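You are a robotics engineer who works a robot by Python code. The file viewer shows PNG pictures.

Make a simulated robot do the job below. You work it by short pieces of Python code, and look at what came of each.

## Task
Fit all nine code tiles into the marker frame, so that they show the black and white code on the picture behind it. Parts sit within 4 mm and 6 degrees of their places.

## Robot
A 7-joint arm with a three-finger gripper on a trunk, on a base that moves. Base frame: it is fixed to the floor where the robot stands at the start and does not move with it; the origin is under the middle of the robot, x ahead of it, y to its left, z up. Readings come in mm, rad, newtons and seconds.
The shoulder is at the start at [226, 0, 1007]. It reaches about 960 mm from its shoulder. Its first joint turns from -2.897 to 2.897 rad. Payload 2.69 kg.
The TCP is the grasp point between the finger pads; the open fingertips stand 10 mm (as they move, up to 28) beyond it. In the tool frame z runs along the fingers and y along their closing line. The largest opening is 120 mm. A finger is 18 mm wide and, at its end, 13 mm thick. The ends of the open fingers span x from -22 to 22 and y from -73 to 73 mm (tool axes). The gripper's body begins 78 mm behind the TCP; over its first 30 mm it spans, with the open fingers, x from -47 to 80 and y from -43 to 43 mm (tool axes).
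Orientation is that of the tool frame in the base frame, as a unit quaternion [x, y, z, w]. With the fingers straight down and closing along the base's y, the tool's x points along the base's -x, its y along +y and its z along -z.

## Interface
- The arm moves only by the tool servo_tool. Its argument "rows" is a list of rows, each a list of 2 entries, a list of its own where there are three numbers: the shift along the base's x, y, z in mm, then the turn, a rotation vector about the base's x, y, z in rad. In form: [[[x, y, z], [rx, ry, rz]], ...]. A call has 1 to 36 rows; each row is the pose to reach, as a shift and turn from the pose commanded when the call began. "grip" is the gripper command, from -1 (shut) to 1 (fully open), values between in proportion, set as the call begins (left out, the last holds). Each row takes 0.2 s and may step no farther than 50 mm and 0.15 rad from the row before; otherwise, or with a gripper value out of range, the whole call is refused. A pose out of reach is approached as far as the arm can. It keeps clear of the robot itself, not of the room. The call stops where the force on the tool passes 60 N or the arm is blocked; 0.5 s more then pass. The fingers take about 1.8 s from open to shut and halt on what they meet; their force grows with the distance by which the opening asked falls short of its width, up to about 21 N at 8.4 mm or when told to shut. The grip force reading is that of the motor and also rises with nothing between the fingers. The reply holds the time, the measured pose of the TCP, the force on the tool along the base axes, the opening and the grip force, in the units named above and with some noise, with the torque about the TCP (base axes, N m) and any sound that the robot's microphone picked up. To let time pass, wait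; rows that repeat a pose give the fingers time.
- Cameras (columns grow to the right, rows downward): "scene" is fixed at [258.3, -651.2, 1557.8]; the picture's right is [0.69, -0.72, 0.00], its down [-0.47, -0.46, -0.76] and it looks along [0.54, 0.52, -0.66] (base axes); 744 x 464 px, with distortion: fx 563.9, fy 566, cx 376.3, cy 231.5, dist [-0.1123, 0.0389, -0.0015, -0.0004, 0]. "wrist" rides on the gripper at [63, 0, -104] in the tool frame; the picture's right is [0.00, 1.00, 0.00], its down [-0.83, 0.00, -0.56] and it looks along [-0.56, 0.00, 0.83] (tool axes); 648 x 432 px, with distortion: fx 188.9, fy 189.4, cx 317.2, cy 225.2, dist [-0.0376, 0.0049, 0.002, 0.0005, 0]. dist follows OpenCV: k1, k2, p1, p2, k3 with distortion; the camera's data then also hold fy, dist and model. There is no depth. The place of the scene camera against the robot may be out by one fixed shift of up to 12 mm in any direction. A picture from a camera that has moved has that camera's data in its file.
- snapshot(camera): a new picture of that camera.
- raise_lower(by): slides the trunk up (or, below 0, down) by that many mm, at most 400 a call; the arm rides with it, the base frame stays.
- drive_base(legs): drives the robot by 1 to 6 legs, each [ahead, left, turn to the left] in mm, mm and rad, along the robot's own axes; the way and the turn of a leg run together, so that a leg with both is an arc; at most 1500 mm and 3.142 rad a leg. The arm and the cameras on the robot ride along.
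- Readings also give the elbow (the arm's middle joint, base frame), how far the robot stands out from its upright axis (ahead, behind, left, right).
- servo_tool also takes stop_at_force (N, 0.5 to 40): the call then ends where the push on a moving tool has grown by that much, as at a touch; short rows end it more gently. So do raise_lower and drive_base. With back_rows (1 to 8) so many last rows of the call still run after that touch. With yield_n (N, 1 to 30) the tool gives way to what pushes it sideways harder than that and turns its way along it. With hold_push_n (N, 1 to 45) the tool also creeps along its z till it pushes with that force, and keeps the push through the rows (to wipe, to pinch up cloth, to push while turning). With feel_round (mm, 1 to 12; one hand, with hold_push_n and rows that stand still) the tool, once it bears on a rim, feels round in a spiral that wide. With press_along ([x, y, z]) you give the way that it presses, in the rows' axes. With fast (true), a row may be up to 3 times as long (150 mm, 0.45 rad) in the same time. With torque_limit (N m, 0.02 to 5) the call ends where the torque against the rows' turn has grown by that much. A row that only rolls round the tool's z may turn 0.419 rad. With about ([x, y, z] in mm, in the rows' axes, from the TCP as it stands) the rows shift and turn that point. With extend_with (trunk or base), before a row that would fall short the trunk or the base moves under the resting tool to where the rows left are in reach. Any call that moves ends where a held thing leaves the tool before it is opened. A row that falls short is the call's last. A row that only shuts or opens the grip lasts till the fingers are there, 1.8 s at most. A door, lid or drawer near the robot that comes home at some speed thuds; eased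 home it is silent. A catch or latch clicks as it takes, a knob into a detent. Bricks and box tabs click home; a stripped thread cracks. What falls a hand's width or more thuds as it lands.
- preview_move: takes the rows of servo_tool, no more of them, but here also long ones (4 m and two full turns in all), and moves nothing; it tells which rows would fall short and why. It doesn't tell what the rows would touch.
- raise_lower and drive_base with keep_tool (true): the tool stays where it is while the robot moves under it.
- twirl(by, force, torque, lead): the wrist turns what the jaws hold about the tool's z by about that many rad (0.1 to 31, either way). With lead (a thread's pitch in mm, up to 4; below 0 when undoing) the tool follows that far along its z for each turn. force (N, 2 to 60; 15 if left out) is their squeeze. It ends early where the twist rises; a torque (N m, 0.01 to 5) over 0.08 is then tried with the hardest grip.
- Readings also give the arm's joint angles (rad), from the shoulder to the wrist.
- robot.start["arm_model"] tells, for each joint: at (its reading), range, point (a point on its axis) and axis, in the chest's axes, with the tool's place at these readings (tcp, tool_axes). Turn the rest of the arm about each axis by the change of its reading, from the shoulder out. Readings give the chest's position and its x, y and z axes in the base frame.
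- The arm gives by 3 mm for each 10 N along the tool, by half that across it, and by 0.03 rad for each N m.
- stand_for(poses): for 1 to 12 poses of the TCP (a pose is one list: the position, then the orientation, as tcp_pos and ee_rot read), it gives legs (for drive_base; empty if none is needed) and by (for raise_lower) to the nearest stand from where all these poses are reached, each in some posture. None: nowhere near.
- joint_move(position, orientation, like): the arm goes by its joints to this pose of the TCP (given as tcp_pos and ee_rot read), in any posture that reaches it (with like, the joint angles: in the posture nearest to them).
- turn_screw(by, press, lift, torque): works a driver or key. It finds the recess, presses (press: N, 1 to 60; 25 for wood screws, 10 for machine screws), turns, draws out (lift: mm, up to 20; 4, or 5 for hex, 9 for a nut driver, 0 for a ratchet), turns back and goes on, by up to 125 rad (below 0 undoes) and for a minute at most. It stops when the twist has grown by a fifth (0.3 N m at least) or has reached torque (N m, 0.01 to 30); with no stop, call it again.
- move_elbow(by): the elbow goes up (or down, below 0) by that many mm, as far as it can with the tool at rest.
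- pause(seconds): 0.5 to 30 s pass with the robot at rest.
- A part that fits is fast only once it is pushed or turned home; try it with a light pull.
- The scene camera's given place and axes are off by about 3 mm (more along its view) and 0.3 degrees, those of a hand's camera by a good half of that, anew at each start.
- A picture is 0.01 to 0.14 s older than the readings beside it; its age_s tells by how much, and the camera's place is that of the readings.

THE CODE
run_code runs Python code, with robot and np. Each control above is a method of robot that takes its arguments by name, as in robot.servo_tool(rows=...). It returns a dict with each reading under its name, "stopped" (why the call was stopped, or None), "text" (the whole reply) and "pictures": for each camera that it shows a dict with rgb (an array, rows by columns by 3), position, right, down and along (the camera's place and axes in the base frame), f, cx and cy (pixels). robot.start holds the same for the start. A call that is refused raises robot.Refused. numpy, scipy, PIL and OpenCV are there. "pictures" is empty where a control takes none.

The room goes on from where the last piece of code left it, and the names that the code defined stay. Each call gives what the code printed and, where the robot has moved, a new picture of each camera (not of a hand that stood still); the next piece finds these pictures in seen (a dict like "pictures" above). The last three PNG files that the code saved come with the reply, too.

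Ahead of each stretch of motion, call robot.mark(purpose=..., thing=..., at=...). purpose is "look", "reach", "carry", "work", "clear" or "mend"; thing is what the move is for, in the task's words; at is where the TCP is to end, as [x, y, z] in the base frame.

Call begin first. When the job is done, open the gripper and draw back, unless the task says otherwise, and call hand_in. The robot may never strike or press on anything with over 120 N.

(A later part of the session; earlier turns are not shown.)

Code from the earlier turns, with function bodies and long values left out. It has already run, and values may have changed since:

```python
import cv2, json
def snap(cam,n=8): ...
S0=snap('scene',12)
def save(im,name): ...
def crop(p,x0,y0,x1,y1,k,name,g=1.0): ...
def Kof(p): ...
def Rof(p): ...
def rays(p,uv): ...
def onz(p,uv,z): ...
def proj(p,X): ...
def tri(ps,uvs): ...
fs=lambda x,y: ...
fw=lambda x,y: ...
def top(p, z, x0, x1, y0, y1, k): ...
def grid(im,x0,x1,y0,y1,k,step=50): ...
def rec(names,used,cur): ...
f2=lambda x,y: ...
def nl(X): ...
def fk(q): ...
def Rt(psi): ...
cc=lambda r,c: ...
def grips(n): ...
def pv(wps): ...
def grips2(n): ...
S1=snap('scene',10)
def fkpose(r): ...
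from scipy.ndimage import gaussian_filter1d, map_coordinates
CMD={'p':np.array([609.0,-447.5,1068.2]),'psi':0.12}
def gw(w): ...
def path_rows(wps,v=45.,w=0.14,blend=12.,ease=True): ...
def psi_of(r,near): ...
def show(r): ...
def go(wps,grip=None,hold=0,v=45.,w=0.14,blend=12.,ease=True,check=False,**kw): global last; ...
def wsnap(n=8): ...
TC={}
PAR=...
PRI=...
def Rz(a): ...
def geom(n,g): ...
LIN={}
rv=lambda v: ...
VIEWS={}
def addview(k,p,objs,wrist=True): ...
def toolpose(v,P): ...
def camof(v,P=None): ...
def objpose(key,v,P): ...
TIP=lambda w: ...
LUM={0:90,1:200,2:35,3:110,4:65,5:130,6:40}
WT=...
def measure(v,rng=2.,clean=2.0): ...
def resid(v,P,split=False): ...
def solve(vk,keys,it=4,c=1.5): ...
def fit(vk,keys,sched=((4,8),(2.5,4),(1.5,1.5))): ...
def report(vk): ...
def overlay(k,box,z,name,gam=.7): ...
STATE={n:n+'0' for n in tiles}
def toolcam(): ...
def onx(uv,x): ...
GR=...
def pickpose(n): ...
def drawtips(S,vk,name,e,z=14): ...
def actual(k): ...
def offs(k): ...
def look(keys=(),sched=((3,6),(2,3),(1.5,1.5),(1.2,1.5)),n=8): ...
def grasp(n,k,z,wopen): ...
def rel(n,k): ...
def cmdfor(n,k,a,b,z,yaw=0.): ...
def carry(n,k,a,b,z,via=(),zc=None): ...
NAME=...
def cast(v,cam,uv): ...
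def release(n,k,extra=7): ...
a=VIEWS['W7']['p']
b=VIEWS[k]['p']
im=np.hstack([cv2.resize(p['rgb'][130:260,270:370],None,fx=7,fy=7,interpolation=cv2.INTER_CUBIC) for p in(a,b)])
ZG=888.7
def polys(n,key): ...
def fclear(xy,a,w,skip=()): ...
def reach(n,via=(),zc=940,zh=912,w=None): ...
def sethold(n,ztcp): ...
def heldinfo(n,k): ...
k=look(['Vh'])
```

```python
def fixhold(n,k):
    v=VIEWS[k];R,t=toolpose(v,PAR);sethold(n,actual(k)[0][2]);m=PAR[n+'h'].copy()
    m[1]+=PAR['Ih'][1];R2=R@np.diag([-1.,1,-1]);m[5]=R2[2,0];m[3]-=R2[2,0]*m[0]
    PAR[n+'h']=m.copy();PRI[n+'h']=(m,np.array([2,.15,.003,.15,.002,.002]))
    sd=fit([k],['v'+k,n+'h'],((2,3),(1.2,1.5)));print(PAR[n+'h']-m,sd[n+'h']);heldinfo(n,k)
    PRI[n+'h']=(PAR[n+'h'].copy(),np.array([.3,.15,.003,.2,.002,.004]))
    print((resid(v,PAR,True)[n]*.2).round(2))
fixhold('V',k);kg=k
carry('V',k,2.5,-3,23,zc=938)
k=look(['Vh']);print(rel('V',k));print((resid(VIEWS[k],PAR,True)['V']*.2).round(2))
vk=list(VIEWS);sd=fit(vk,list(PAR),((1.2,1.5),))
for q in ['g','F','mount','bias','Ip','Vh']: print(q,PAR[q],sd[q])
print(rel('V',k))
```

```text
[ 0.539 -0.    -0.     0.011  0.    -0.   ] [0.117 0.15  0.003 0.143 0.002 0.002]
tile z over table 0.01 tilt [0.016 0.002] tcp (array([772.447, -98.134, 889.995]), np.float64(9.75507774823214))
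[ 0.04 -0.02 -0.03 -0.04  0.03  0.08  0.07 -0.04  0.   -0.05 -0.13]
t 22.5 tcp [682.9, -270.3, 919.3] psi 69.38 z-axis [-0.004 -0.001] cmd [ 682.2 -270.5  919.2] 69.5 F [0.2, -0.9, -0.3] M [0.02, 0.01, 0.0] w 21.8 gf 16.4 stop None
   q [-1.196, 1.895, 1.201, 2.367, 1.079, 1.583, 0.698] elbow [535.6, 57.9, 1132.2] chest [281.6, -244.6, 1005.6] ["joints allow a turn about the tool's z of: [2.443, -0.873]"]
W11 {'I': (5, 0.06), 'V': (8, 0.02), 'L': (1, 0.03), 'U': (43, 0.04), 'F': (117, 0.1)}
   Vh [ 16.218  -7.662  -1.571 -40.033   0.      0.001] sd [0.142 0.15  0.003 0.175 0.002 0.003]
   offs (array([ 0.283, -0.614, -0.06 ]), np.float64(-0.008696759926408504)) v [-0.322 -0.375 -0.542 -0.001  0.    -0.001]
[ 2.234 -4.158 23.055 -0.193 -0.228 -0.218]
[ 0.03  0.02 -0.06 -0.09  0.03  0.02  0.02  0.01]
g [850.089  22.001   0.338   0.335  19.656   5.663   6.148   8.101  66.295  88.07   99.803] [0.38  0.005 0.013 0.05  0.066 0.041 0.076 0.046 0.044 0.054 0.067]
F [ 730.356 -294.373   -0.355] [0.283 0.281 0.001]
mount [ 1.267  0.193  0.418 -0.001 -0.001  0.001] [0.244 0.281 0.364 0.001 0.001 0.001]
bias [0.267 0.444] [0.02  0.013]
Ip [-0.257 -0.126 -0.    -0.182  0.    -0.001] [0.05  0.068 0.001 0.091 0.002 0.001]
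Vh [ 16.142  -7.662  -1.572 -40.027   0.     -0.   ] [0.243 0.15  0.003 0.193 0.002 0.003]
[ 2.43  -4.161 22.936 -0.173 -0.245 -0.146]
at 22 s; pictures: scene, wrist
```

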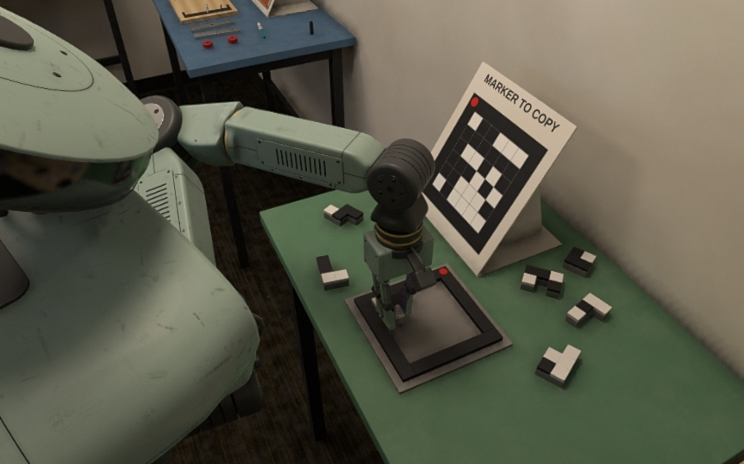

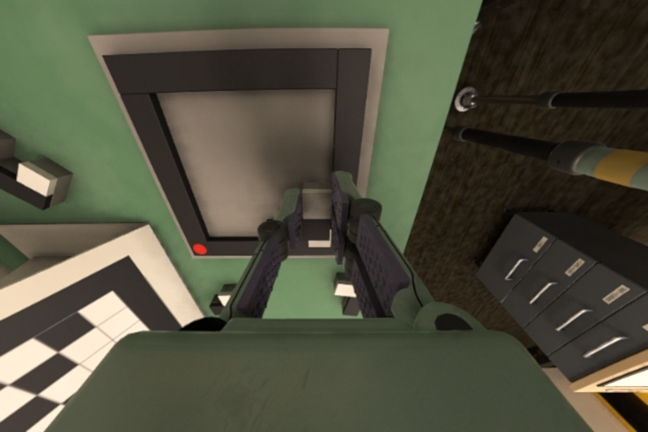

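```python
def fF(r):
    m=[l for l in r['text'].split('\n') if l.startswith('mean force')];f=json.loads(m[0].split(':')[1]) if m else r['contact_force'];return Rz(PAR['F'][2]).T@np.array(f)
def seat(n,k,pts,v=5,f=5,hold=2):
    r=go([cmdfor(n,k,*p) for p in pts],v=v,blend=0.3,stop_at_force=f,hold=hold)
    k=look([n+'h']);print('rel',rel(n,k),'force a,b,z',fF(r));return k
k=seat('V',k,[(2,-2.5,9),(1.0,-1.5,1.5),(-0.8,1.5,0.7),(-0.8,1.5,0.3)])
print((resid(VIEWS[k],PAR,True)['V']*.2).round(2))
```

```text
t 24.4 tcp [683.0, -264.9, 895.8] psi 69.73 z-axis [0.002 0.001] cmd [ 681.2 -264.1  896.6] 69.68 F [0.9, -0.6, -1.3] M [-0.02, -0.02, 0.04] w 21.8 gf 16.8 stop None
   q [-1.211, 1.871, 1.253, 2.403, 1.138, 1.553, 0.693] elbow [533.8, 61.7, 1120.6] chest [281.7, -244.6, 1005.6] ['mean force: [0.95, 0.18, -0.55]', "joints allow a turn about the tool's z of: [2.443, -1.047]"]
W12 {'I': (12, 0.14), 'V': (8, 0.02), 'L': (4, 0.06), 'U': (16, 0.05), 'F': (103, 0.09)}
   Vh [ 16.165  -7.662  -1.571 -40.039   0.      0.   ] sd [0.142 0.15  0.003 0.175 0.002 0.003]
   offs (array([ 0.528, -1.284, -0.026]), np.float64(0.11457440175648514)) v [-0.554 -0.531  0.616  0.     0.001 -0.001]
rel [-0.433  0.814  0.316  0.131 -0.028  0.058] force a,b,z [ 0.828  0.499 -0.55 ]
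[ 0.03  0.03 -0.05 -0.06  0.02  0.02  0.   -0.  ]
at 24 s; pictures: scene, wrist
```

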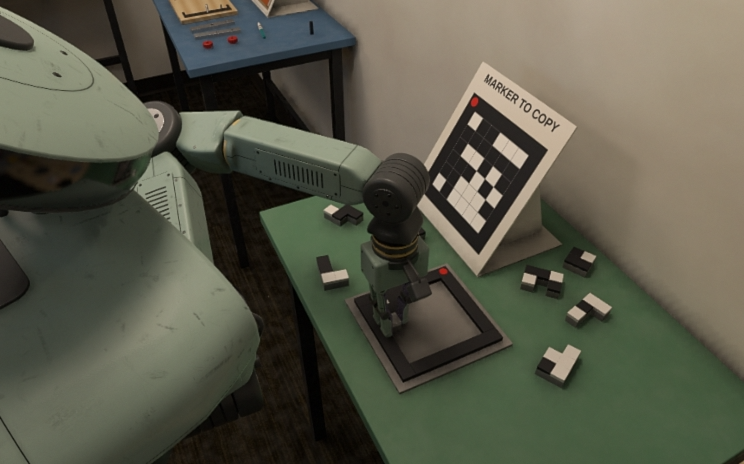

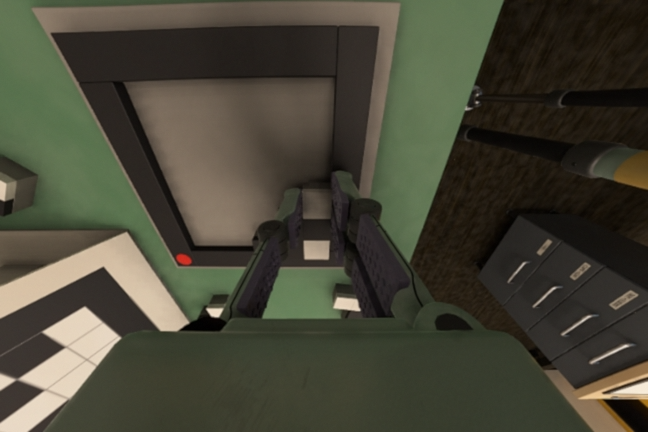

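```python
k=seat('V',k,[(-0.55,1.7,0.0)],v=3)
PAR['Iq']=PAR['Ip'][:3].copy();PRI['Iq']=(PAR['Iq'].copy(),np.array([1,1,.004]));STATE['I']='Iq';VIEWS[k]['objs']['I']='Iq';VIEWS['W12']['obs'].pop('I')
sd=fit([k],['v'+k,'Iq','Vh'],((2,3),(1.2,1.5)));print(rel('I',k),rel('V',k),sd['Iq'])
overlay(k,(270,160,370,280),9,'a.png',.7)
```

```text
t 25.4 tcp [682.4, -264.6, 896.4] psi 69.48 z-axis [-0.002 -0.004] cmd [ 681.3 -263.2  896.3] 69.55 F [-1.1, -2.8, 0.3] M [-0.11, 0.03, -0.02] w 21.8 gf 17.0 stop None
   q [-1.215, 1.869, 1.253, 2.402, 1.136, 1.553, 0.698] elbow [531.4, 63.9, 1121.3] chest [281.6, -244.8, 1005.6] ['mean force: [-0.85, -3.65, 0.15]', "joints allow a turn about the tool's z of: [2.443, -1.047]"]
W13 {'I': (12, 0.16), 'V': (8, 0.02), 'L': (3, 0.04), 'U': (16, 0.03), 'F': (103, 0.1)}
   Vh [ 16.162  -7.662  -1.571 -40.04    0.      0.   ] sd [0.142 0.15  0.003 0.175 0.002 0.003]
   offs (array([ 0.634, -1.699,  0.516]), np.float64(0.20097922062147688)) v [-0.082  0.229  0.413  0.001  0.     0.001]
rel [-0.344  1.291  0.465  0.092 -0.075 -0.19 ] force a,b,z [ 0.474 -3.718  0.15 ]
[-0.419  0.514 -0.    -0.051  0.     0.   ] [-0.391  1.285  0.484  0.104 -0.062 -0.177] [0.081 0.168 0.004]
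at 25 s; pictures: scene, wrist, a.png
```

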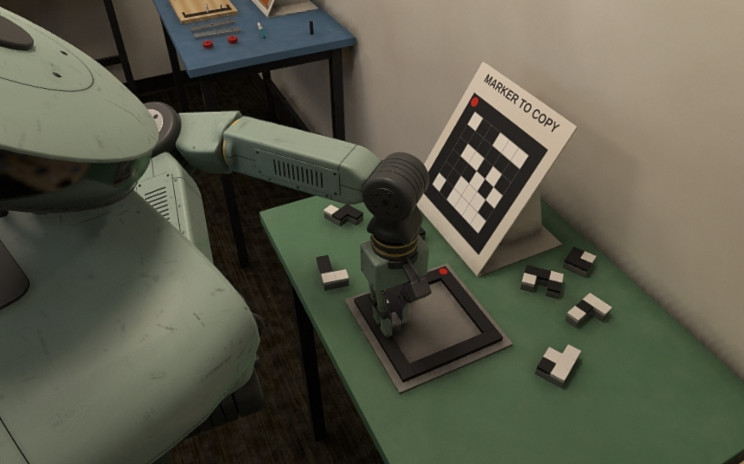

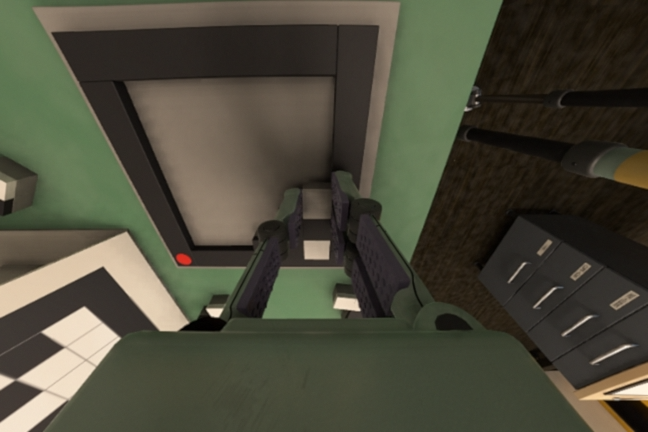

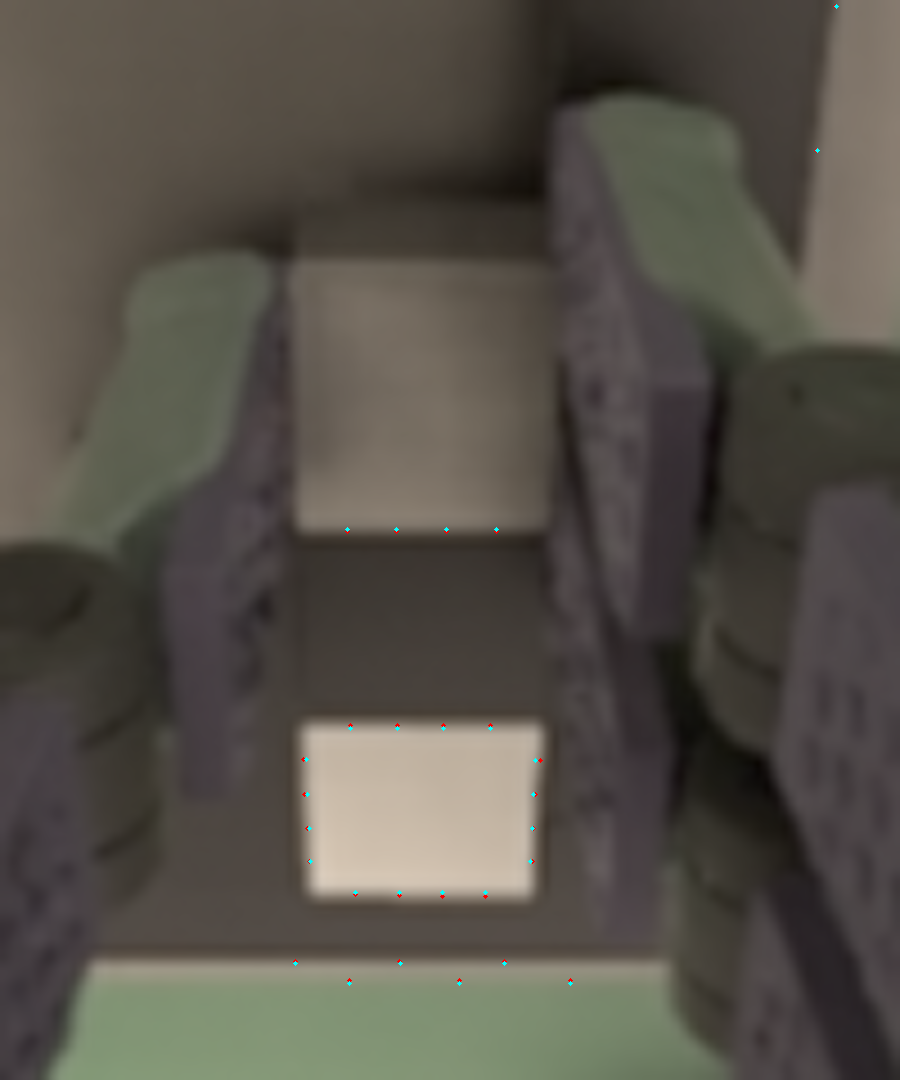

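```python
def release(n,k,extra=8):
    x=rel(n,k)
    robot.mark(purpose="clear",thing=NAME[n],at=[float(u) for u in CMD['p']+[0,0,40]])
    go([(CMD['p'],CMD['psi'])],grip=gw(GR[n]['w']+extra))
    PAR[n+'p']=np.array([x[0],x[1],np.radians(x[3])]);PRI[n+'p']=(PAR[n+'p'].copy(),np.array([1,1,.01]));STATE[n]=n+'p'
release('V',k,11)
reach('T')
k=look();print(pickpose('T'),actual(k))
NS=[0]
def slook(keys=(),mask=(),n=8):
    NS[0]+=1;q='Sc%d'%NS[0];addview(q,snap('scene',n),{a:b for a,b in STATE.items() if b=='F' or b[1] not in 'h0'},False);VIEWS[q]['mask']=list(mask)
    sd=fit([q],list(keys),((2,3),(1.2,1.5)));report([q])
    for a in keys: print('  ',a,rel(a[0],q)[:4],'sd',sd[a])
    return q
q=slook(['Vp','Iq']);overlay(q,(340,250,520,400),7,'a.png')
```

```text
t 26.2 tcp [682.1, -263.3, 894.3] psi 69.64 z-axis [-0.003 -0.002] cmd [ 681.3 -263.2  896.3] 69.55 F [0.5, 0.0, -1.2] M [0.0, 0.0, -0.01] w 32.8 gf 0.1 stop None
   q [-1.215, 1.868, 1.257, 2.4, 1.14, 1.553, 0.702] elbow [531.4, 63.9, 1121.3] chest [281.6, -244.6, 1005.6] ['mean force: [0.16, -1.4, 0.26]', "joints allow a turn about the tool's z of: [2.443, -1.047]"]
t 28.3 tcp [849.1, -163.4, 911.7] psi 73.90 z-axis [-0.004 -0.001] cmd [ 848.8 -164.6  912. ] 73.86 F [-0.8, 0.1, -0.1] M [0.01, -0.02, -0.01] w 32.8 gf 0.0 stop None
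   q [-1.114, 1.819, 1.395, 1.827, 1.283, 1.677, 1.103] elbow [567.9, 53.9, 1101.8] chest [281.6, -244.7, 1005.6] ["joints allow a turn about the tool's z of: [1.92, -4.189]"]
W14 {'I': (32, 0.07), 'V': (1, 0.01), 'T': (43, 0.1), 'L': (43, 0.07), 'F': (48, 0.12)}
   offs (array([ 0.413, -0.075,  0.373]), np.float64(0.20058043512887025)) v [ 0.115 -0.788  0.286 -0.    -0.001  0.001]
(array([ 849.429, -164.949]), np.float64(73.86444993565925)) (array([ 849.242, -164.724,  912.373]), np.float64(74.06503037078812))
Sc1 {'I': (19, 0.03), 'V': (27, 0.03), 'F': (123, 0.05)}
   Vp [-0.3    1.067 -0.    -0.346] sd [0.213 0.104 0.007]
   Iq [-0.397  0.489 -0.    -0.078] sd [0.126 0.137 0.004]
at 28 s; pictures: scene, wrist, a.png
```

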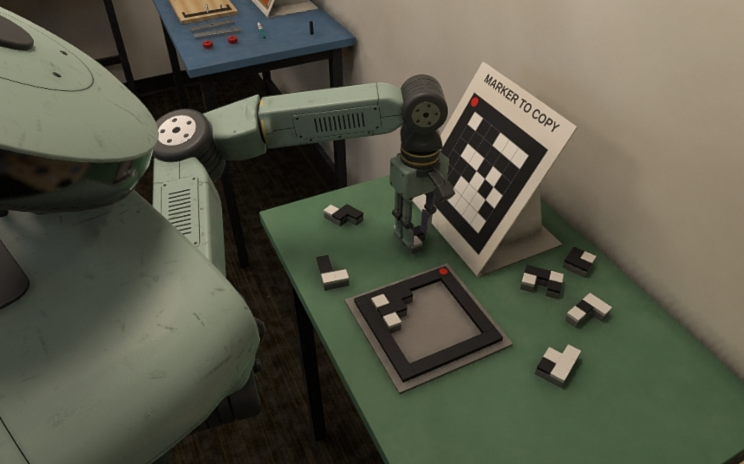

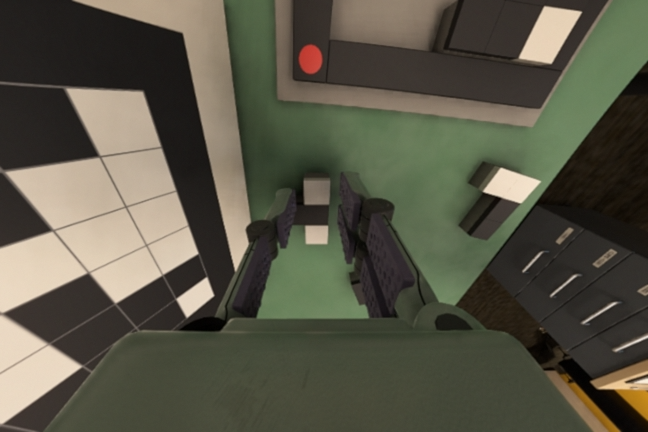

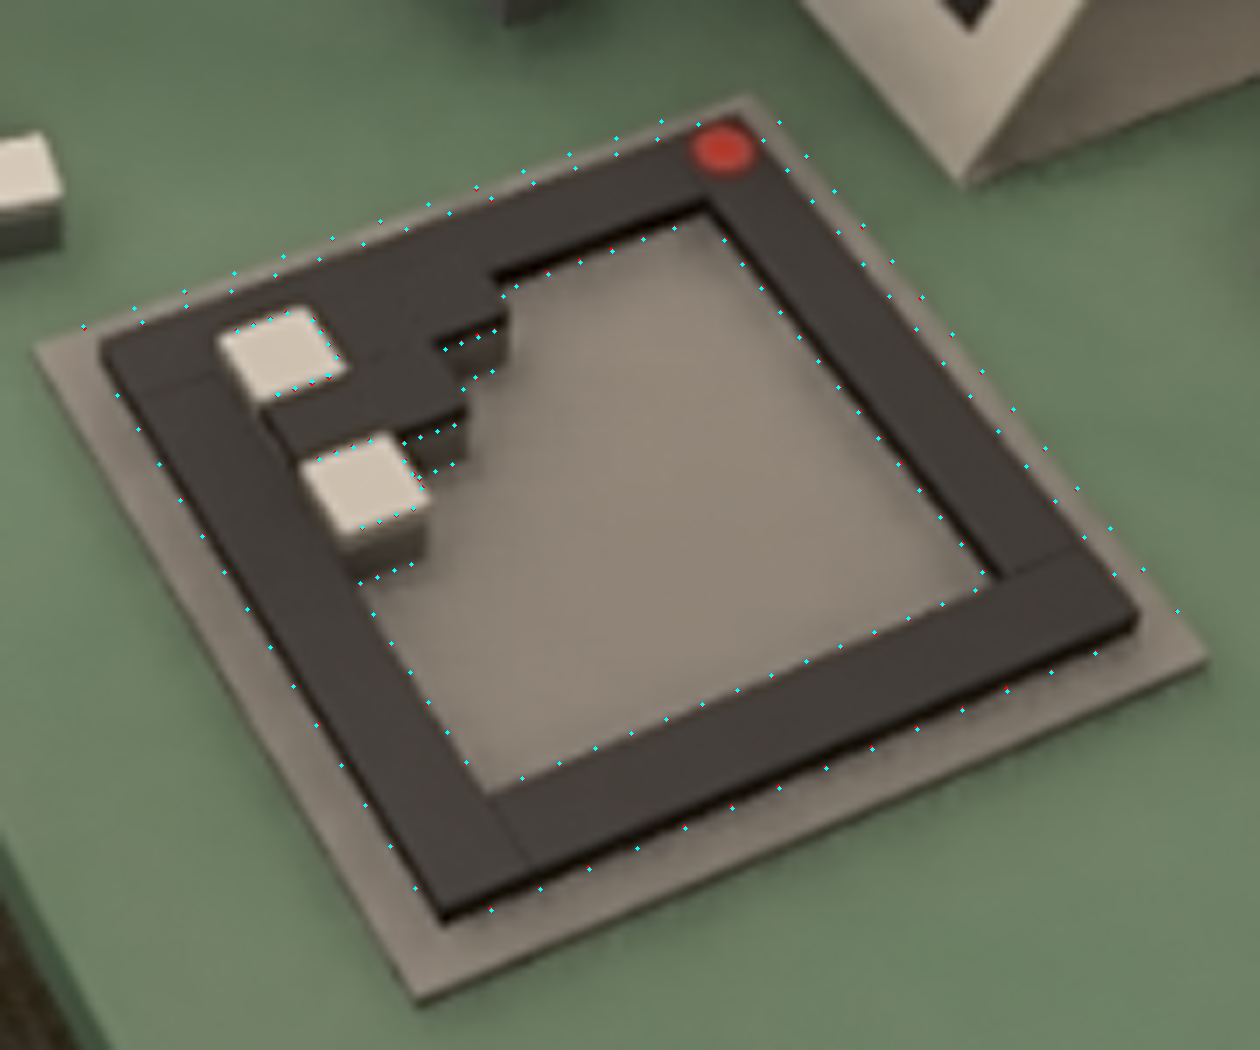

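```python
def grasp(n,k,z,wopen):
    xy,a=pickpose(n);o,oa=offs(k);o[2]=-0.3
    go([(np.array([*xy,z])-o,a-oa)],grip=gw(wopen),v=14)
    go([(CMD['p'],CMD['psi'])],grip=gw(GR[n]['w']-8.5))
    sethold(n,z);k=look([n+'h']);fixhold(n,k);return k
k=grasp('T',k,ZG,33)
overlay(k,(230,120,410,290),6,'a.png',.6)
```

```text
t 29.3 tcp [850.2, -164.9, 889.2] psi 73.90 z-axis [-0.004 -0.001] cmd [ 849.  -164.9  889. ] 73.66 F [0.4, 0.7, -0.6] M [0.01, 0.0, 0.0] w 32.8 gf 0.1 stop None
   q [-1.114, 1.791, 1.429, 1.85, 1.318, 1.646, 1.094] elbow [567.9, 56.9, 1088.7] chest [281.6, -244.6, 1005.6] ["joints allow a turn about the tool's z of: [1.92, -4.189]"]
t 30.1 tcp [850.2, -164.9, 889.1] psi 73.90 z-axis [-0.003  0.   ] cmd [ 849.  -164.9  889. ] 73.66 F [0.5, 0.3, 0.4] M [0.01, 0.02, 0.02] w 21.7 gf 16.6 stop None
   q [-1.114, 1.791, 1.429, 1.85, 1.318, 1.646, 1.094] elbow [567.9, 56.9, 1088.7] chest [281.6, -244.6, 1005.6] ['mean force: [0.33, 0.03, -0.09]', "joints allow a turn about the tool's z of: [1.92, -4.189]"]
W15 {'I': (23, 0.09), 'T': (19, 0.08), 'L': (43, 0.06), 'F': (45, 0.14)}
   Th [ 22.57   -5.553  -3.146 -38.309  -0.007   0.001] sd [0.663 0.241 0.011 0.748 0.015 0.008]
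   offs (array([ 0.804, -0.486,  0.579]), np.float64(0.3546391870969501)) v [ 0.532 -0.527  0.535 -0.001 -0.001 -0.001]
[ 0.422  0.087  0.     0.105 -0.    -0.001] [0.127 0.081 0.003 0.14  0.002 0.002]
tile z over table 0.09 tilt [-0.085 -0.142] tcp (array([ 849.819, -165.36 ,  889.58 ]), np.float64(74.01851177304991))
[-0.26 -0.26 -0.26 -0.09  0.22  0.2   0.2   0.18  0.02  0.04  0.04  0.03  0.03  0.09  0.03 -0.07  0.1  -0.18 -0.17 -0.03]
at 30 s; pictures: scene, wrist, a.png
```

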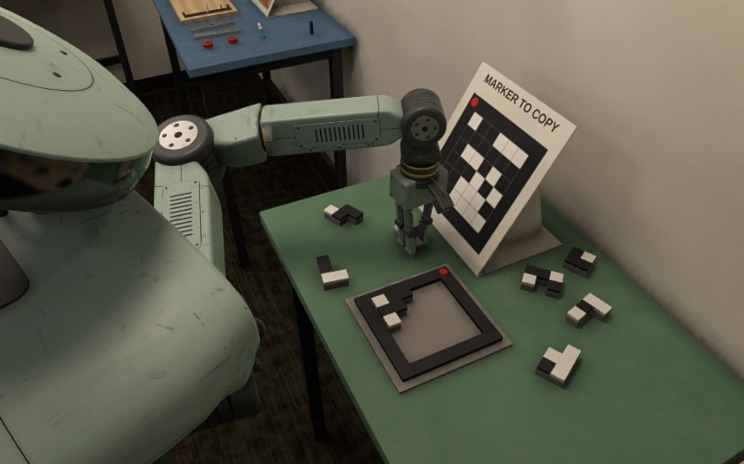

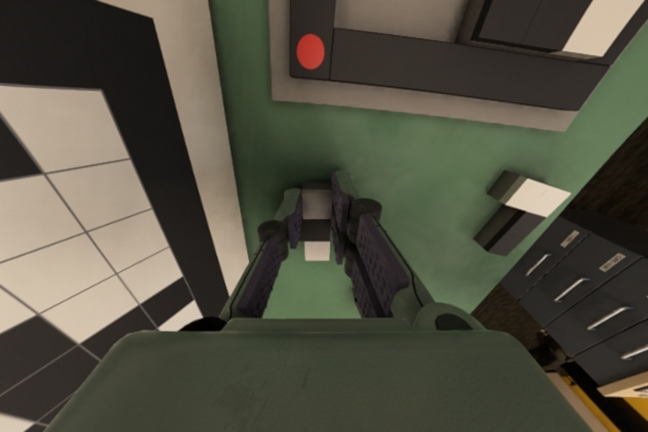

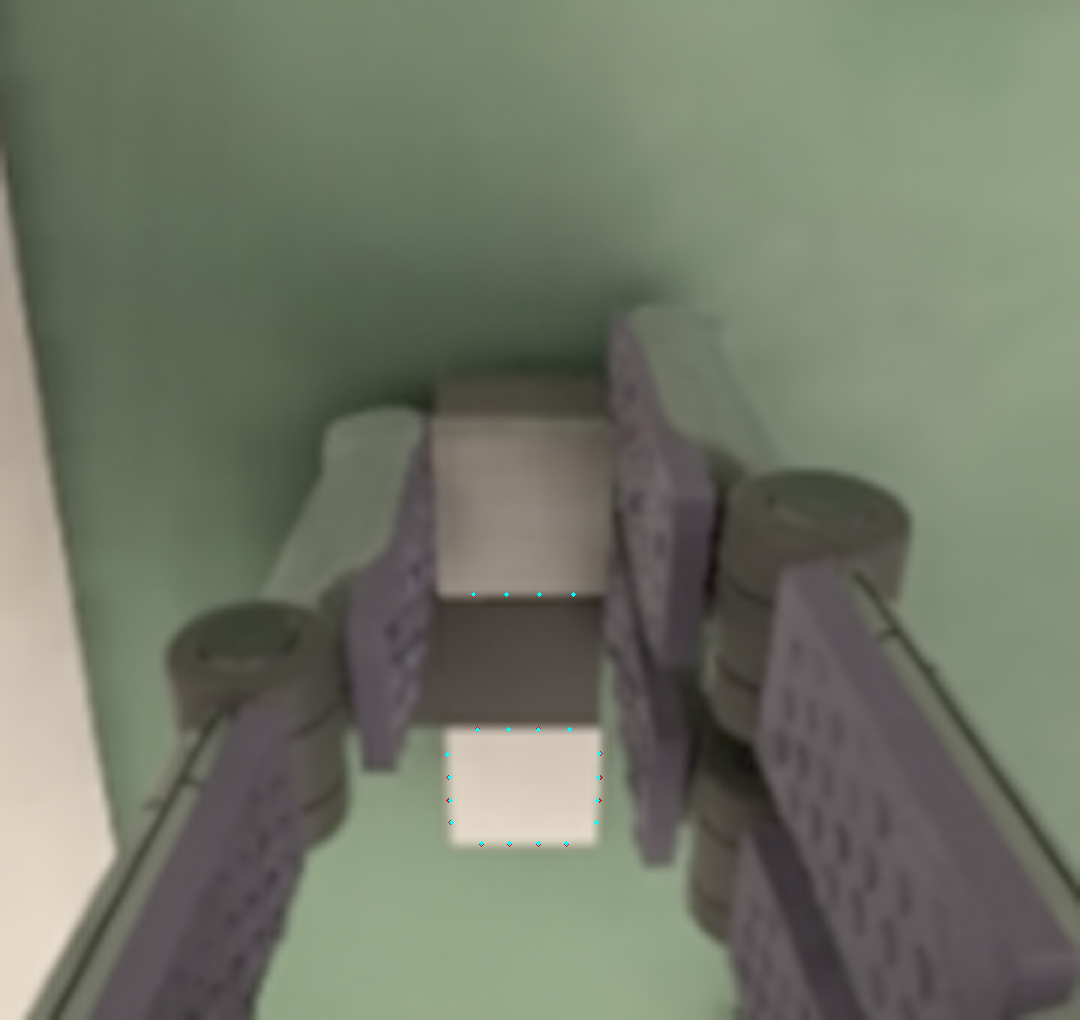

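```python
def slip(n,k0,k1):
    a=VIEWS[k0]['obs'][n];b=VIEWS[k1]['obs'][n];d={int(r[0]):r for r in a}
    print('edge shifts px',np.round([(r[1:3]-d[int(r[0])][1:3])@r[3:5] for r in b if int(r[0]) in d],2))
kg=k
carry('T',k,2.5,-2,23,zc=938)
k=look(['Th']);print(rel('T',k));slip('T',kg,k)
```

```text
t 33.4 tcp [747.1, -291.1, 918.1] psi 159.27 z-axis [-0.002  0.002] cmd [ 746.6 -290.7  918.1] 159.25 F [1.1, -0.5, 0.0] M [-0.02, -0.02, 0.02] w 21.7 gf 17.0 stop None
   q [-1.03, 1.881, 1.295, 2.176, 1.161, 1.611, -0.831] elbow [587.2, 30.9, 1123.4] chest [281.6, -244.6, 1005.6] ["joints allow a turn about the tool's z of: [3.84, -2.269]"]
W16 {'I': (4, 0.17), 'S': (37, 0.03), 'V': (8, 0.05), 'T': (12, 0.15), 'L': (41, 0.05), 'P': (29, 0.04), 'F': (90, 0.09)}
   Th [ 23.391  -5.574  -3.141 -39.259  -0.     -0.006] sd [0.15  0.092 0.003 0.176 0.002 0.003]
   offs (array([ 0.988, -0.721,  0.813]), np.float64(0.12306170874666122)) v [-0.369 -0.135  0.483 -0.002 -0.001 -0.   ]
[ 2.802 -2.034 23.367 -0.246 -0.355 -0.03 ]
edge shifts px [-0.04 -0.02 -0.01  0.13  0.03  0.    0.01 -0.01  0.    0.14  0.02 -0.06]
at 33 s; pictures: scene, wrist
```

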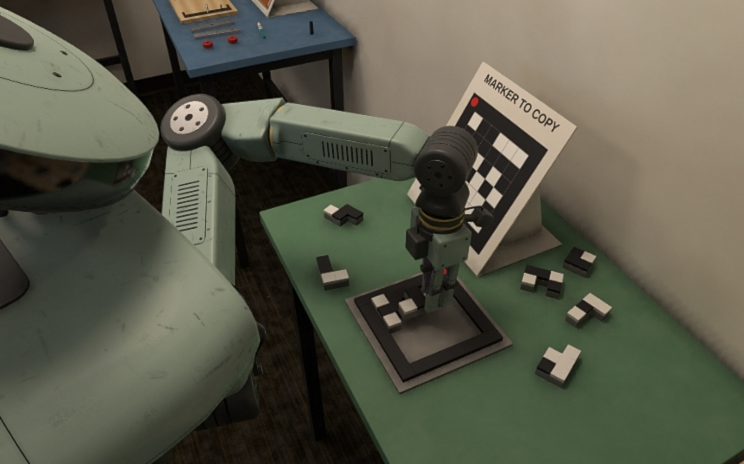

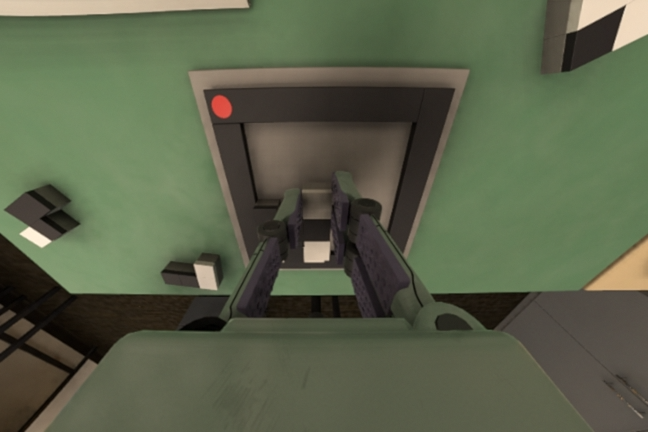

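```python
from scipy.ndimage import spline_filter
import copy
GAM=[1.0]
def measure(v,rng=2.,clean=2.0):
    cam=camof(v);obs={};Hh,Ww=v['lum'].shape
    for n,key in v['objs'].items():
        if n in v.get('skip',()): continue
        R,t=objpose(key,v,PAR);A,J,T=LIN[n];X=(A+J@PAR['g'])@R.T+t;T=T@R.T
        c=(X-cam['position'])@Rof(cam).T;u=proj(cam,X);tg=proj(cam,X+T)-u;sc=np.linalg.norm(tg,axis=1);tg/=sc[:,None];nr=np.c_[-tg[:,1],tg[:,0]]
        I=np.where((c[:,2]>20)&(np.hypot(c[:,0],c[:,1])<2.3*c[:,2])&(u[:,0]>6)&(u[:,0]<Ww-7)&(u[:,1]>6)&(u[:,1]<Hh-7))[0]
        if not len(I): continue
        ss=np.array([-clean-1,-clean,-clean/2,-.15,.15,clean/2,clean,clean+1])
        cl,dp=cast(v,cam,(u[I,None]+nr[I,None]*ss[None,:,None]).reshape(-1,2));cl=cl.reshape(len(I),-1);dp=dp.reshape(len(I),-1)
        out=[]
        for i,c_,d_ in zip(I,cl,dp):
            a,b=c_[3],c_[4];pr=(min(a,b),max(a,b))
            if 9 in c_ or pr not in WT or (c_[1:4]!=a).any() or (c_[4:7]!=b).any(): continue
            if np.abs(d_[3:5]-np.linalg.norm(X[i]-cam['position'])).min()>1.0: continue
            s=np.arange(-rng-3,rng+3.01,.1);tt=np.linspace(-1,1,5)*min(2.,1.5*sc[i])
            pts=u[i]+s[:,None,None]*nr[i]+tt[None,:,None]*tg[i]
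            if pr in((0,4),(0,5)): ch='grn';sg=1 if b==0 else -1
            else: ch='lum';sg=np.sign(LUM[b]-LUM[a])
            if ch+'s' not in v: v[ch+'s']=spline_filter(v[ch])
            pf=map_coordinates(v[ch+'s'],[pts[...,1],pts[...,0]],order=3,prefilter=False,mode='mirror').mean(1)
            g0=sg*gaussian_filter1d(pf,5,order=1)*10
            gr=g0 if ch=='grn' else sg*gaussian_filter1d(np.clip(pf,1,None)**GAM[0],5,order=1)
            pk=[j for j in range(30,len(s)-30) if gr[j]>=gr[j-1] and gr[j]>gr[j+1] and g0[j]>(3 if ch=='grn' else max(4,.06*abs(LUM[a]-LUM[b])))]
            if not pk: continue
            j=max(pk,key=lambda j:g0[j]*np.exp(-.5*(s[j]/rng)**2));ds=s[j]+.05*(gr[j-1]-gr[j+1])/(gr[j-1]-2*gr[j]+gr[j+1])
            con=0 if ch=='grn' else (pf[j+20]-pf[j-20])/(pf[j+20]+pf[j-20])
            out.append((i,*(u[i]+ds*nr[i]),*nr[i],con,WT[pr],a,b))
        if out: obs[n]=np.array(out)
    v['obs']=obs
VIEWS['W12']['skip']=['I'];PAR['Th']=PRI['Th'][0].copy();PRI['Ih'][1][3]=3
P0=copy.deepcopy(PAR);vk=list(VIEWS)
def classres():
    D={}
    for q in vk:
        v=VIEWS[q]
        if not v['wrist']: continue
        for n,r_ in resid(v,PAR,True).items():
            ob=v['obs'][n]
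            for x,o in zip(r_,ob):
                a,b=int(o[7]),int(o[8]);D.setdefault((min(a,b),max(a,b)),[]).append(x*.2/o[6]*(1 if a<b else -1))
    print({p:(len(x),round(float(np.median(x)),2),round(float(np.median(np.abs(x-np.median(x)))),2)) for p,x in sorted(D.items())})
for gm in(1.0,1.6,2.2):
    GAM[0]=gm;PAR.update(copy.deepcopy(P0));fit(vk,list(PAR),((1.2,1.5),))
    rr=np.concatenate([resid(VIEWS[q],PAR) for q in vk]);print(gm,len(rr),np.mean(np.log1p((rr/.7)**2)),PAR['g'],PAR['bias'],rel('T',k));classres()
```

```text
1.0 4439 0.28621247910238307 [849.755  22.002   0.351   0.298  19.623   5.689   6.094   8.137  66.274  88.005  99.731] [0.274 0.443] [ 2.934 -2.064 23.524 -0.261 -0.26   0.008]
{(0, 1): (380, 0.01, 0.05), (0, 2): (406, 0.0, 0.05), (0, 4): (543, -0.03, 0.1), (0, 5): (360, -0.1, 0.26), (1, 2): (340, 0.01, 0.04), (1, 3): (244, -0.01, 0.08), (1, 4): (33, -0.03, 0.06), (1, 5): (24, -0.0, 0.06), (1, 6): (31, 0.0, 0.03), (2, 3): (2, -0.18, 0.01), (2, 4): (384, -0.0, 0.1), (2, 5): (50, -0.01, 0.03), (4, 5): (11, -0.24, 0.07), (5, 6): (883, -0.0, 0.07)}
1.6 4436 0.2851510133638705 [849.796  22.002   0.354   0.311  19.636   5.676   6.088   8.142  66.265  87.997  99.728] [0.016 0.121] [ 2.896 -2.068 23.492 -0.268 -0.243  0.008]
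{(0, 1): (380, 0.01, 0.05), (0, 2): (405, -0.0, 0.05), (0, 4): (543, -0.03, 0.1), (0, 5): (360, -0.09, 0.26), (1, 2): (340, 0.01, 0.05), (1, 3): (244, -0.01, 0.08), (1, 4): (33, -0.01, 0.06), (1, 5): (24, -0.01, 0.06), (1, 6): (31, 0.01, 0.03), (2, 3): (2, -0.17, 0.0), (2, 4): (382, -0.01, 0.11), (2, 5): (50, -0.01, 0.03), (4, 5): (11, -0.24, 0.07), (5, 6): (883, -0.0, 0.07)}
2.2 4434 0.292954536716141 [849.86   22.002   0.357   0.308  19.635   5.672   6.102   8.129  66.26   88.007  99.729] [-0.169 -0.123] [ 2.843 -2.078 23.411 -0.265 -0.213  0.004]
{(0, 1): (380, 0.01, 0.05), (0, 2): (405, 0.01, 0.05), (0, 4): (543, -0.03, 0.1), (0, 5): (360, -0.09, 0.27), (1, 2): (340, 0.01, 0.05), (1, 3): (244, -0.01, 0.08), (1, 4): (33, -0.02, 0.06), (1, 5): (24, -0.01, 0.06), (1, 6): (31, 0.01, 0.03), (2, 3): (2, -0.18, 0.01), (2, 4): (382, -0.01, 0.11), (2, 5): (50, -0.01, 0.03), (4, 5): (11, -0.25, 0.06), (5, 6): (883, 0.0, 0.07)}
at 33 s; pictures: none, as the robot has not moved
```

```python
GAM[0]=1.75;WT[(0,5)]=.2;fit(vk,list(PAR),((1.2,1.5),));print(rel('T',k))
def seat(n,k,pts,v=5,f=5,hold=2):
    r=go([cmdfor(n,k,*p) for p in pts],v=v,blend=0.3,stop_at_force=f,hold=hold)
    k=look();print('rel',rel(n,k),'force a,b,z',fF(r));slip(n,kg,k);return k
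k=seat('T',k,[(2,-1.7,12),(1.0,-1.5,2),(-1.5,-1.5,0.8),(-1.5,-1.5,0.3)])
```

```text
[ 2.873 -2.082 23.398 -0.27  -0.241  0.015]
t 35.3 tcp [742.4, -289.1, 895.2] psi 159.61 z-axis [0.    0.002] cmd [ 742.8 -288.5  895. ] 159.52 F [0.3, 0.3, 0.7] M [0.03, -0.01, -0.02] w 21.7 gf 16.7 stop None
   q [-1.04, 1.859, 1.342, 2.215, 1.204, 1.574, -0.848] elbow [584.0, 36.9, 1112.6] chest [281.5, -244.6, 1005.7] ['mean force: [-0.01, 0.12, 1.08]', "joints allow a turn about the tool's z of: [3.84, -2.269]"]
W17 {'I': (2, 0.15), 'S': (19, 0.08), 'V': (12, 0.15), 'T': (15, 0.13), 'L': (43, 0.06), 'P': (10, 0.06), 'F': (98, 0.06)}
   offs (array([ 1.515, -0.172,  0.21 ]), np.float64(0.256744788271817)) v [ 1.487  0.491  0.178 -0.002 -0.001  0.   ]
rel [-1.258 -1.048 -0.122  0.141 -0.207  0.036] force a,b,z [-0.051  0.109  1.08 ]
edge shifts px [-0.03 -0.01 -0.01  0.1   0.01 -0.01 -0.   -0.01 -0.22 -0.09 -0.08 -0.12 -0.28 -0.11 -0.07]
at 35 s; pictures: scene, wrist
```

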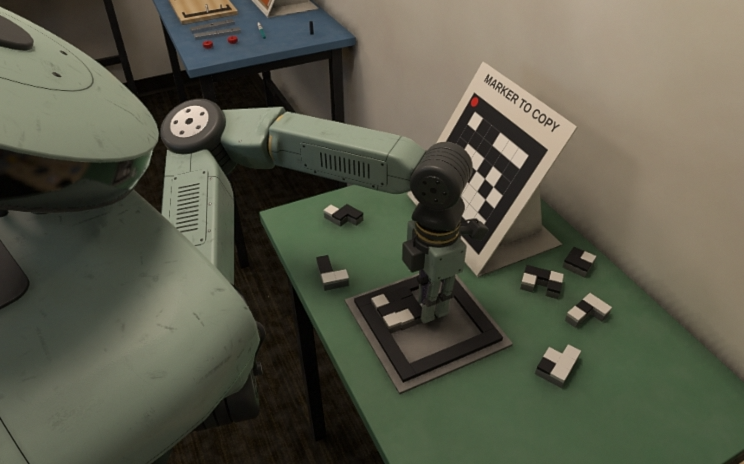

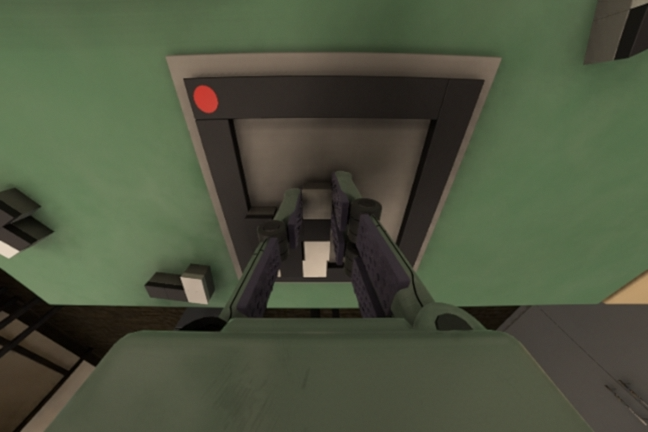

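```python
th=PAR['F'][2];nU=np.array([np.cos(th),np.sin(th),0]); nL=np.array([-np.sin(th),np.cos(th),0])
SC=camof(VIEWS['S0']);C2=camof(VIEWS['W2']);C1=camof(VIEWS['W1']);C3=camof(VIEWS['W3'])
print('near edge',nl(onz(SC,[f2(520,426),f2(780,925)],850)))
print('far edge',nl(onz(SC,[f2(1085,395),f2(1300,600),f2(1480,760)],850)))
g5=lambda x,y:(np.array([x,y])+.5)/5-.5+[0,170]
print('far edge W2',nl(onz(C2,[g5(0,232),g5(330,402),g5(640,550),g5(960,715)],850)))
print('baseboard',nl(onz(SC,[f2(560,235),f2(665,372)],0)))
bl=onz(SC,[fs(468,618),fs(752,945)],853); print('stand bottom',nl(bl));STAND=[bl[0],bl[1]]
for uv,b in zip([fs(772,86),fs(1148,346)],bl):
    d=rays(SC,uv)[0];o=SC['position'];t=((b-o)@nL)/(d@nL);print('stand top',nl(o+t*d));STAND.append(o+t*d)
for n in 'UJO': print(n,nl([*pickpose(n)[0],0]))
Sx=snap('scene',8)
HB=[([-47,-43,-150],[36,43,-78]),([-62,-22,-150],[-40,22,-105]),([50,-17,-135],[90,17,-95]),([-42,-42,-200],[42,42,-150])]
def drawhand(S,kk,name,z=6):
    R,t=toolpose(VIEWS[kk],PAR);cs=[np.array([[x,y,zz] for x in(lo[0],hi[0]) for y in(lo[1],hi[1]) for zz in(lo[2],hi[2])]) for lo,hi in HB[:3]]
    us=[proj(SC,c@R.T+t) for c in cs];x0,y0=(np.vstack(us).min(0)-[20,70]).astype(int);x1,y1=(np.vstack(us).max(0)+20).astype(int)
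    im=cv2.resize(S['rgb'][y0:y1,x0:x1],None,fx=z,fy=z,interpolation=cv2.INTER_CUBIC);im=(255*(np.clip(im,0,255)/255)**.55).astype(np.uint8)
    for u,col in zip(us,[(255,0,0),(0,255,255),(255,255,0)]):
        u=((u-[x0,y0]+.5)*z).astype(int).tolist()
        for i in range(8):
            for b in(1,2,4):
                if not i&b: cv2.line(im,tuple(u[i]),tuple(u[i|b]),col,1)
    save(im,name)
drawhand(Sx,k,'a.png');drawhand(S0,'W0','b.png',5);drawhand(S1,'W1','c.png',5)
```

```text
near edge [[ 627.7  365.3  850. ]
 [ 628.4 -209.6  850. ]]
far edge [[1168.9  161.1  850. ]
 [1158.4 -150.8  850. ]
 [1163.  -336.8  850. ]]
far edge W2 [[1164.9 -217.5  850. ]
 [1167.3 -139.8  850. ]
 [1161.4  -49.1  850. ]
 [1163.3   72.8  850. ]]
baseboard [[1169.4 2182.4    0. ]
 [1190.5 1469.6    0. ]]
stand bottom [[917.7 288.4 853. ]
 [919.7  27.4 853. ]]
stand top [[1068.4  288.4 1113.8]]
stand top [[1067.3   27.4 1115.4]]
U [[1022.5  -52.8    0. ]]
J [[1029.4 -121.1    0. ]]
O [[1100.6  -28.2    0. ]]
at 35 s; pictures: a.png, b.png, c.png
```

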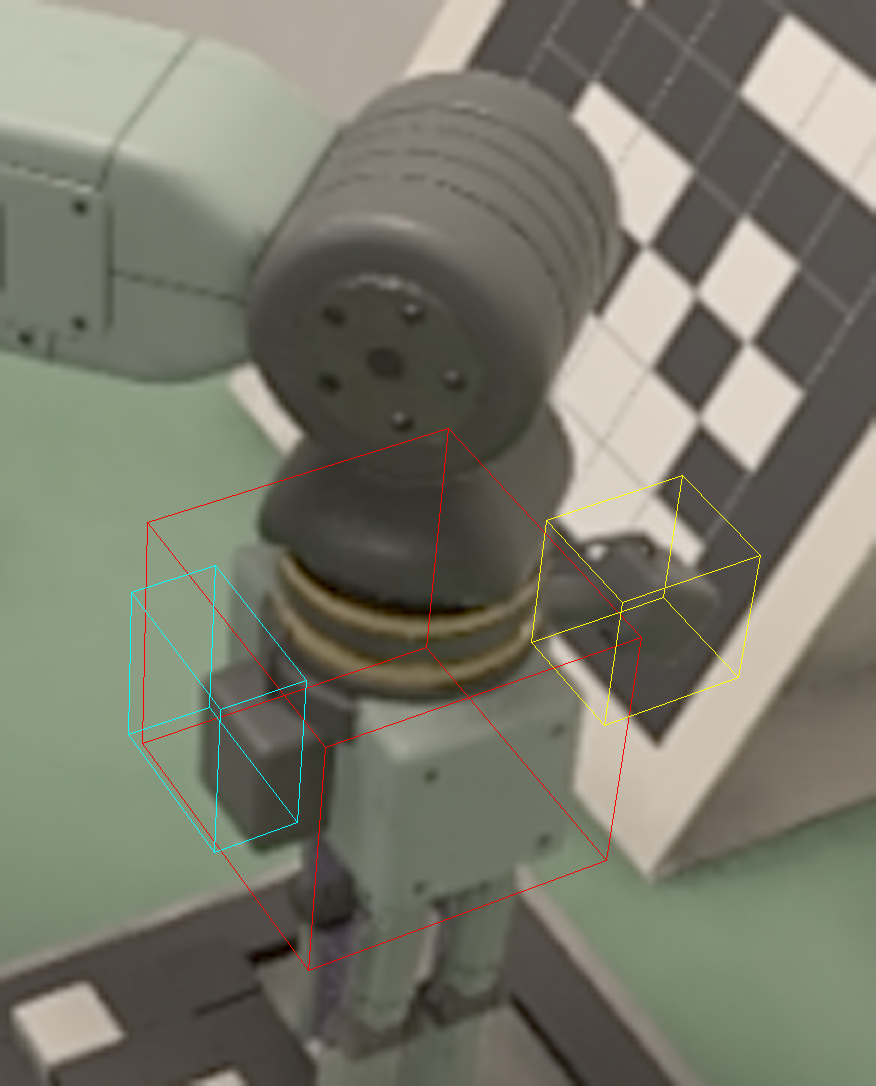

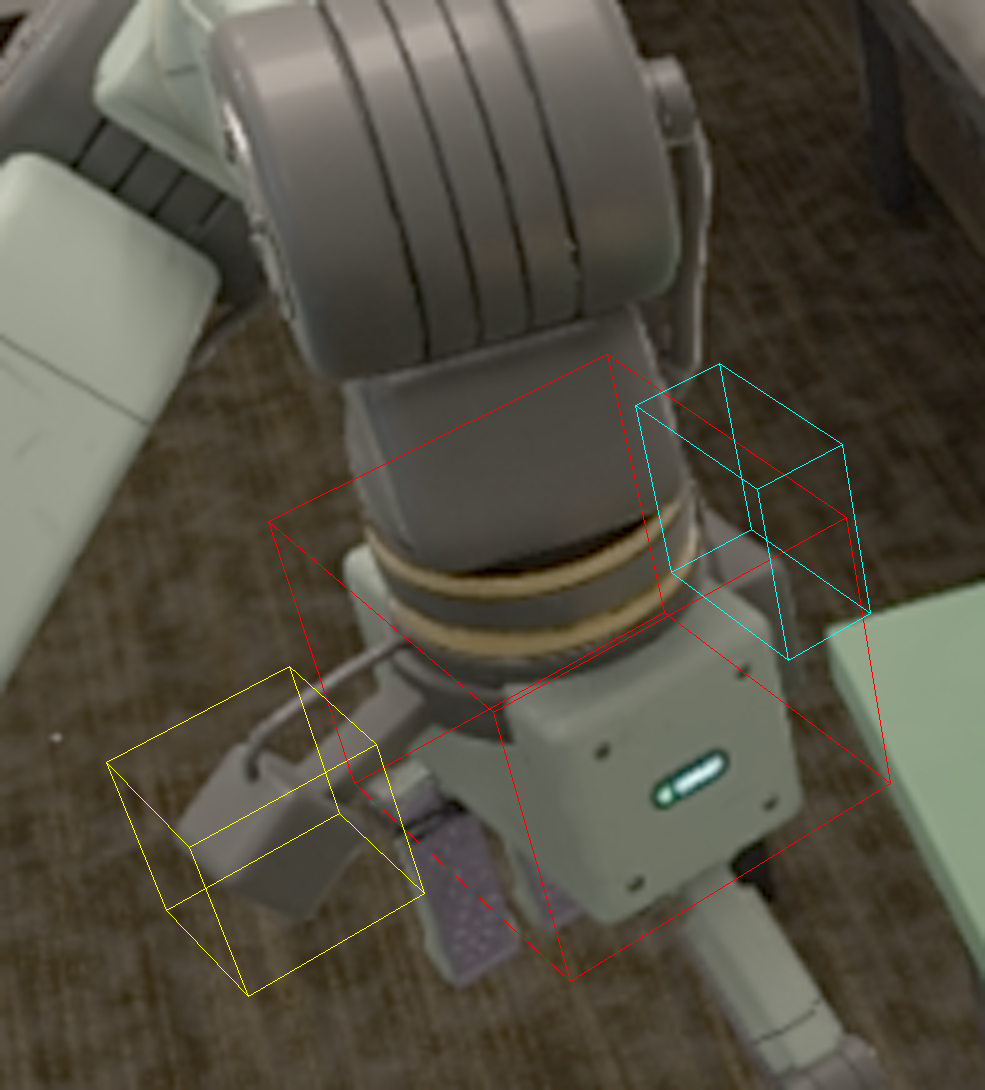

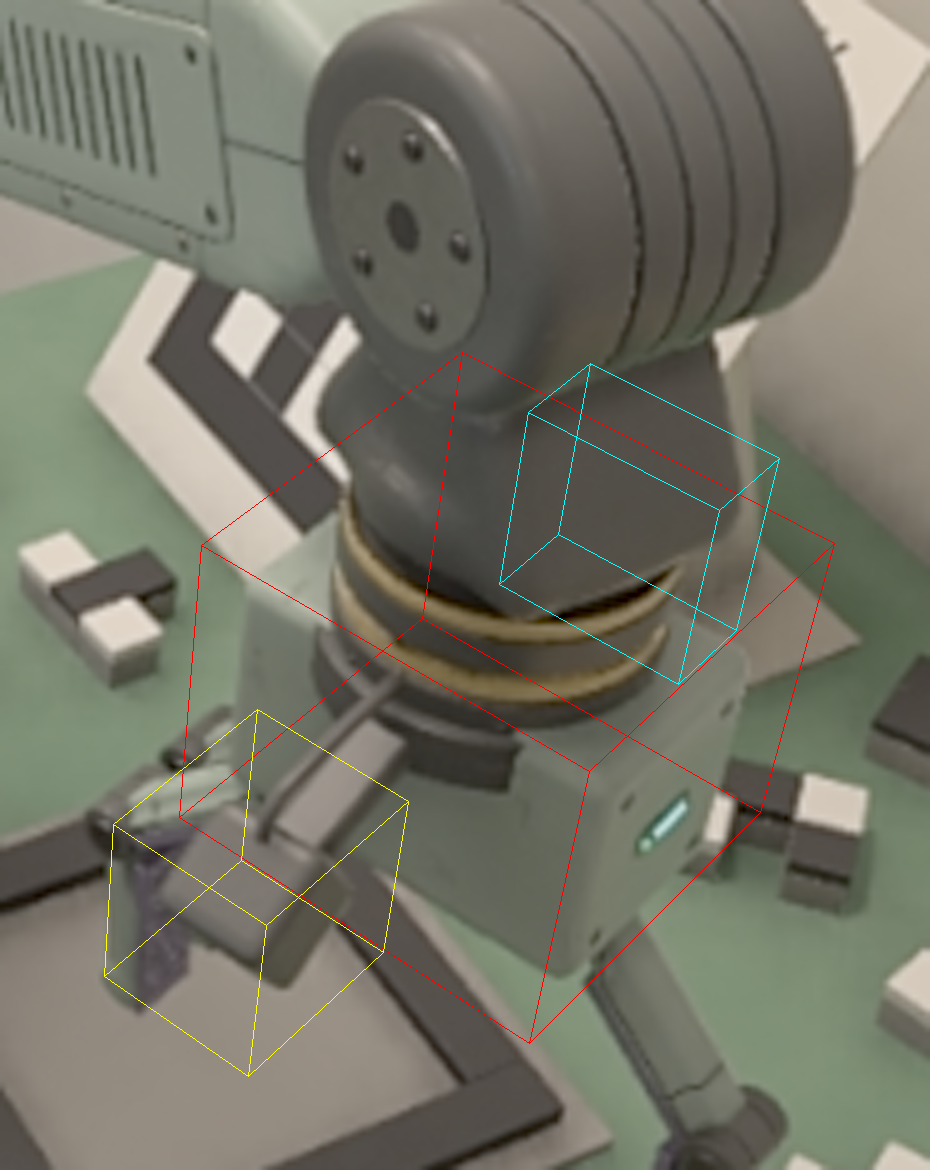

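```python
release('T',k,9)
reach('U',w=55)
k=look();print(pickpose('U'),actual(k))
q=slook(['Tp','Vp','Iq']);overlay(q,(340,250,520,400),7,'a.png')
```

```text
t 36.1 tcp [742.4, -289.1, 895.1] psi 159.61 z-axis [0.    0.002] cmd [ 742.8 -288.5  895. ] 159.52 F [1.2, 0.7, 0.4] M [-0.03, 0.06, -0.03] w 30.9 gf 0.2 stop None
   q [-1.04, 1.859, 1.342, 2.215, 1.204, 1.574, -0.848] elbow [584.0, 36.9, 1112.6] chest [281.6, -244.6, 1005.7] ['mean force: [-0.11, 0.16, -0.01]', "joints allow a turn about the tool's z of: [3.84, -2.269]"]
t 38.3 tcp [940.4, -404.9, 911.5] psi 112.84 z-axis [-0.001 -0.002] cmd [ 939.9 -404.3  912. ] 112.67 F [0.1, -0.2, -0.1] M [-0.01, -0.01, 0.0] w 54.7 gf 0.1 stop None
   q [-0.429, 1.803, 1.477, 1.386, 1.356, 1.703, 0.192] elbow [714.6, -128.1, 1088.6] chest [281.6, -244.6, 1005.7] ["joints allow a turn about the tool's z of: [2.793, -3.316]"]
W18 {'O': (36, 0.05), 'U': (49, 0.11), 'J': (37, 0.06), 'P': (47, 0.05), 'F': (30, 0.05)}
   offs (array([ 1.58 , -0.727, -0.253]), np.float64(0.3406922745243719)) v [ 1.21  -0.36  -0.283  0.002  0.001  0.001]
(array([ 940.503, -404.644]), np.float64(112.66736453670046)) (array([ 941.483, -405.07 ,  911.747]), np.float64(113.00805681122483))
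Sc2 {'I': (12, 0.03), 'V': (16, 0.08), 'T': (48, 0.04), 'F': (123, 0.04)}
   Tp [-1.233 -1.01   0.     0.023] sd [0.077 0.095 0.004]
   Vp [-0.392  1.064  0.    -0.033] sd [0.999 0.12  0.009]
   Iq [-0.326  0.523  0.    -0.054] sd [0.135 0.153 0.004]
at 38 s; pictures: scene, wrist, a.png
```

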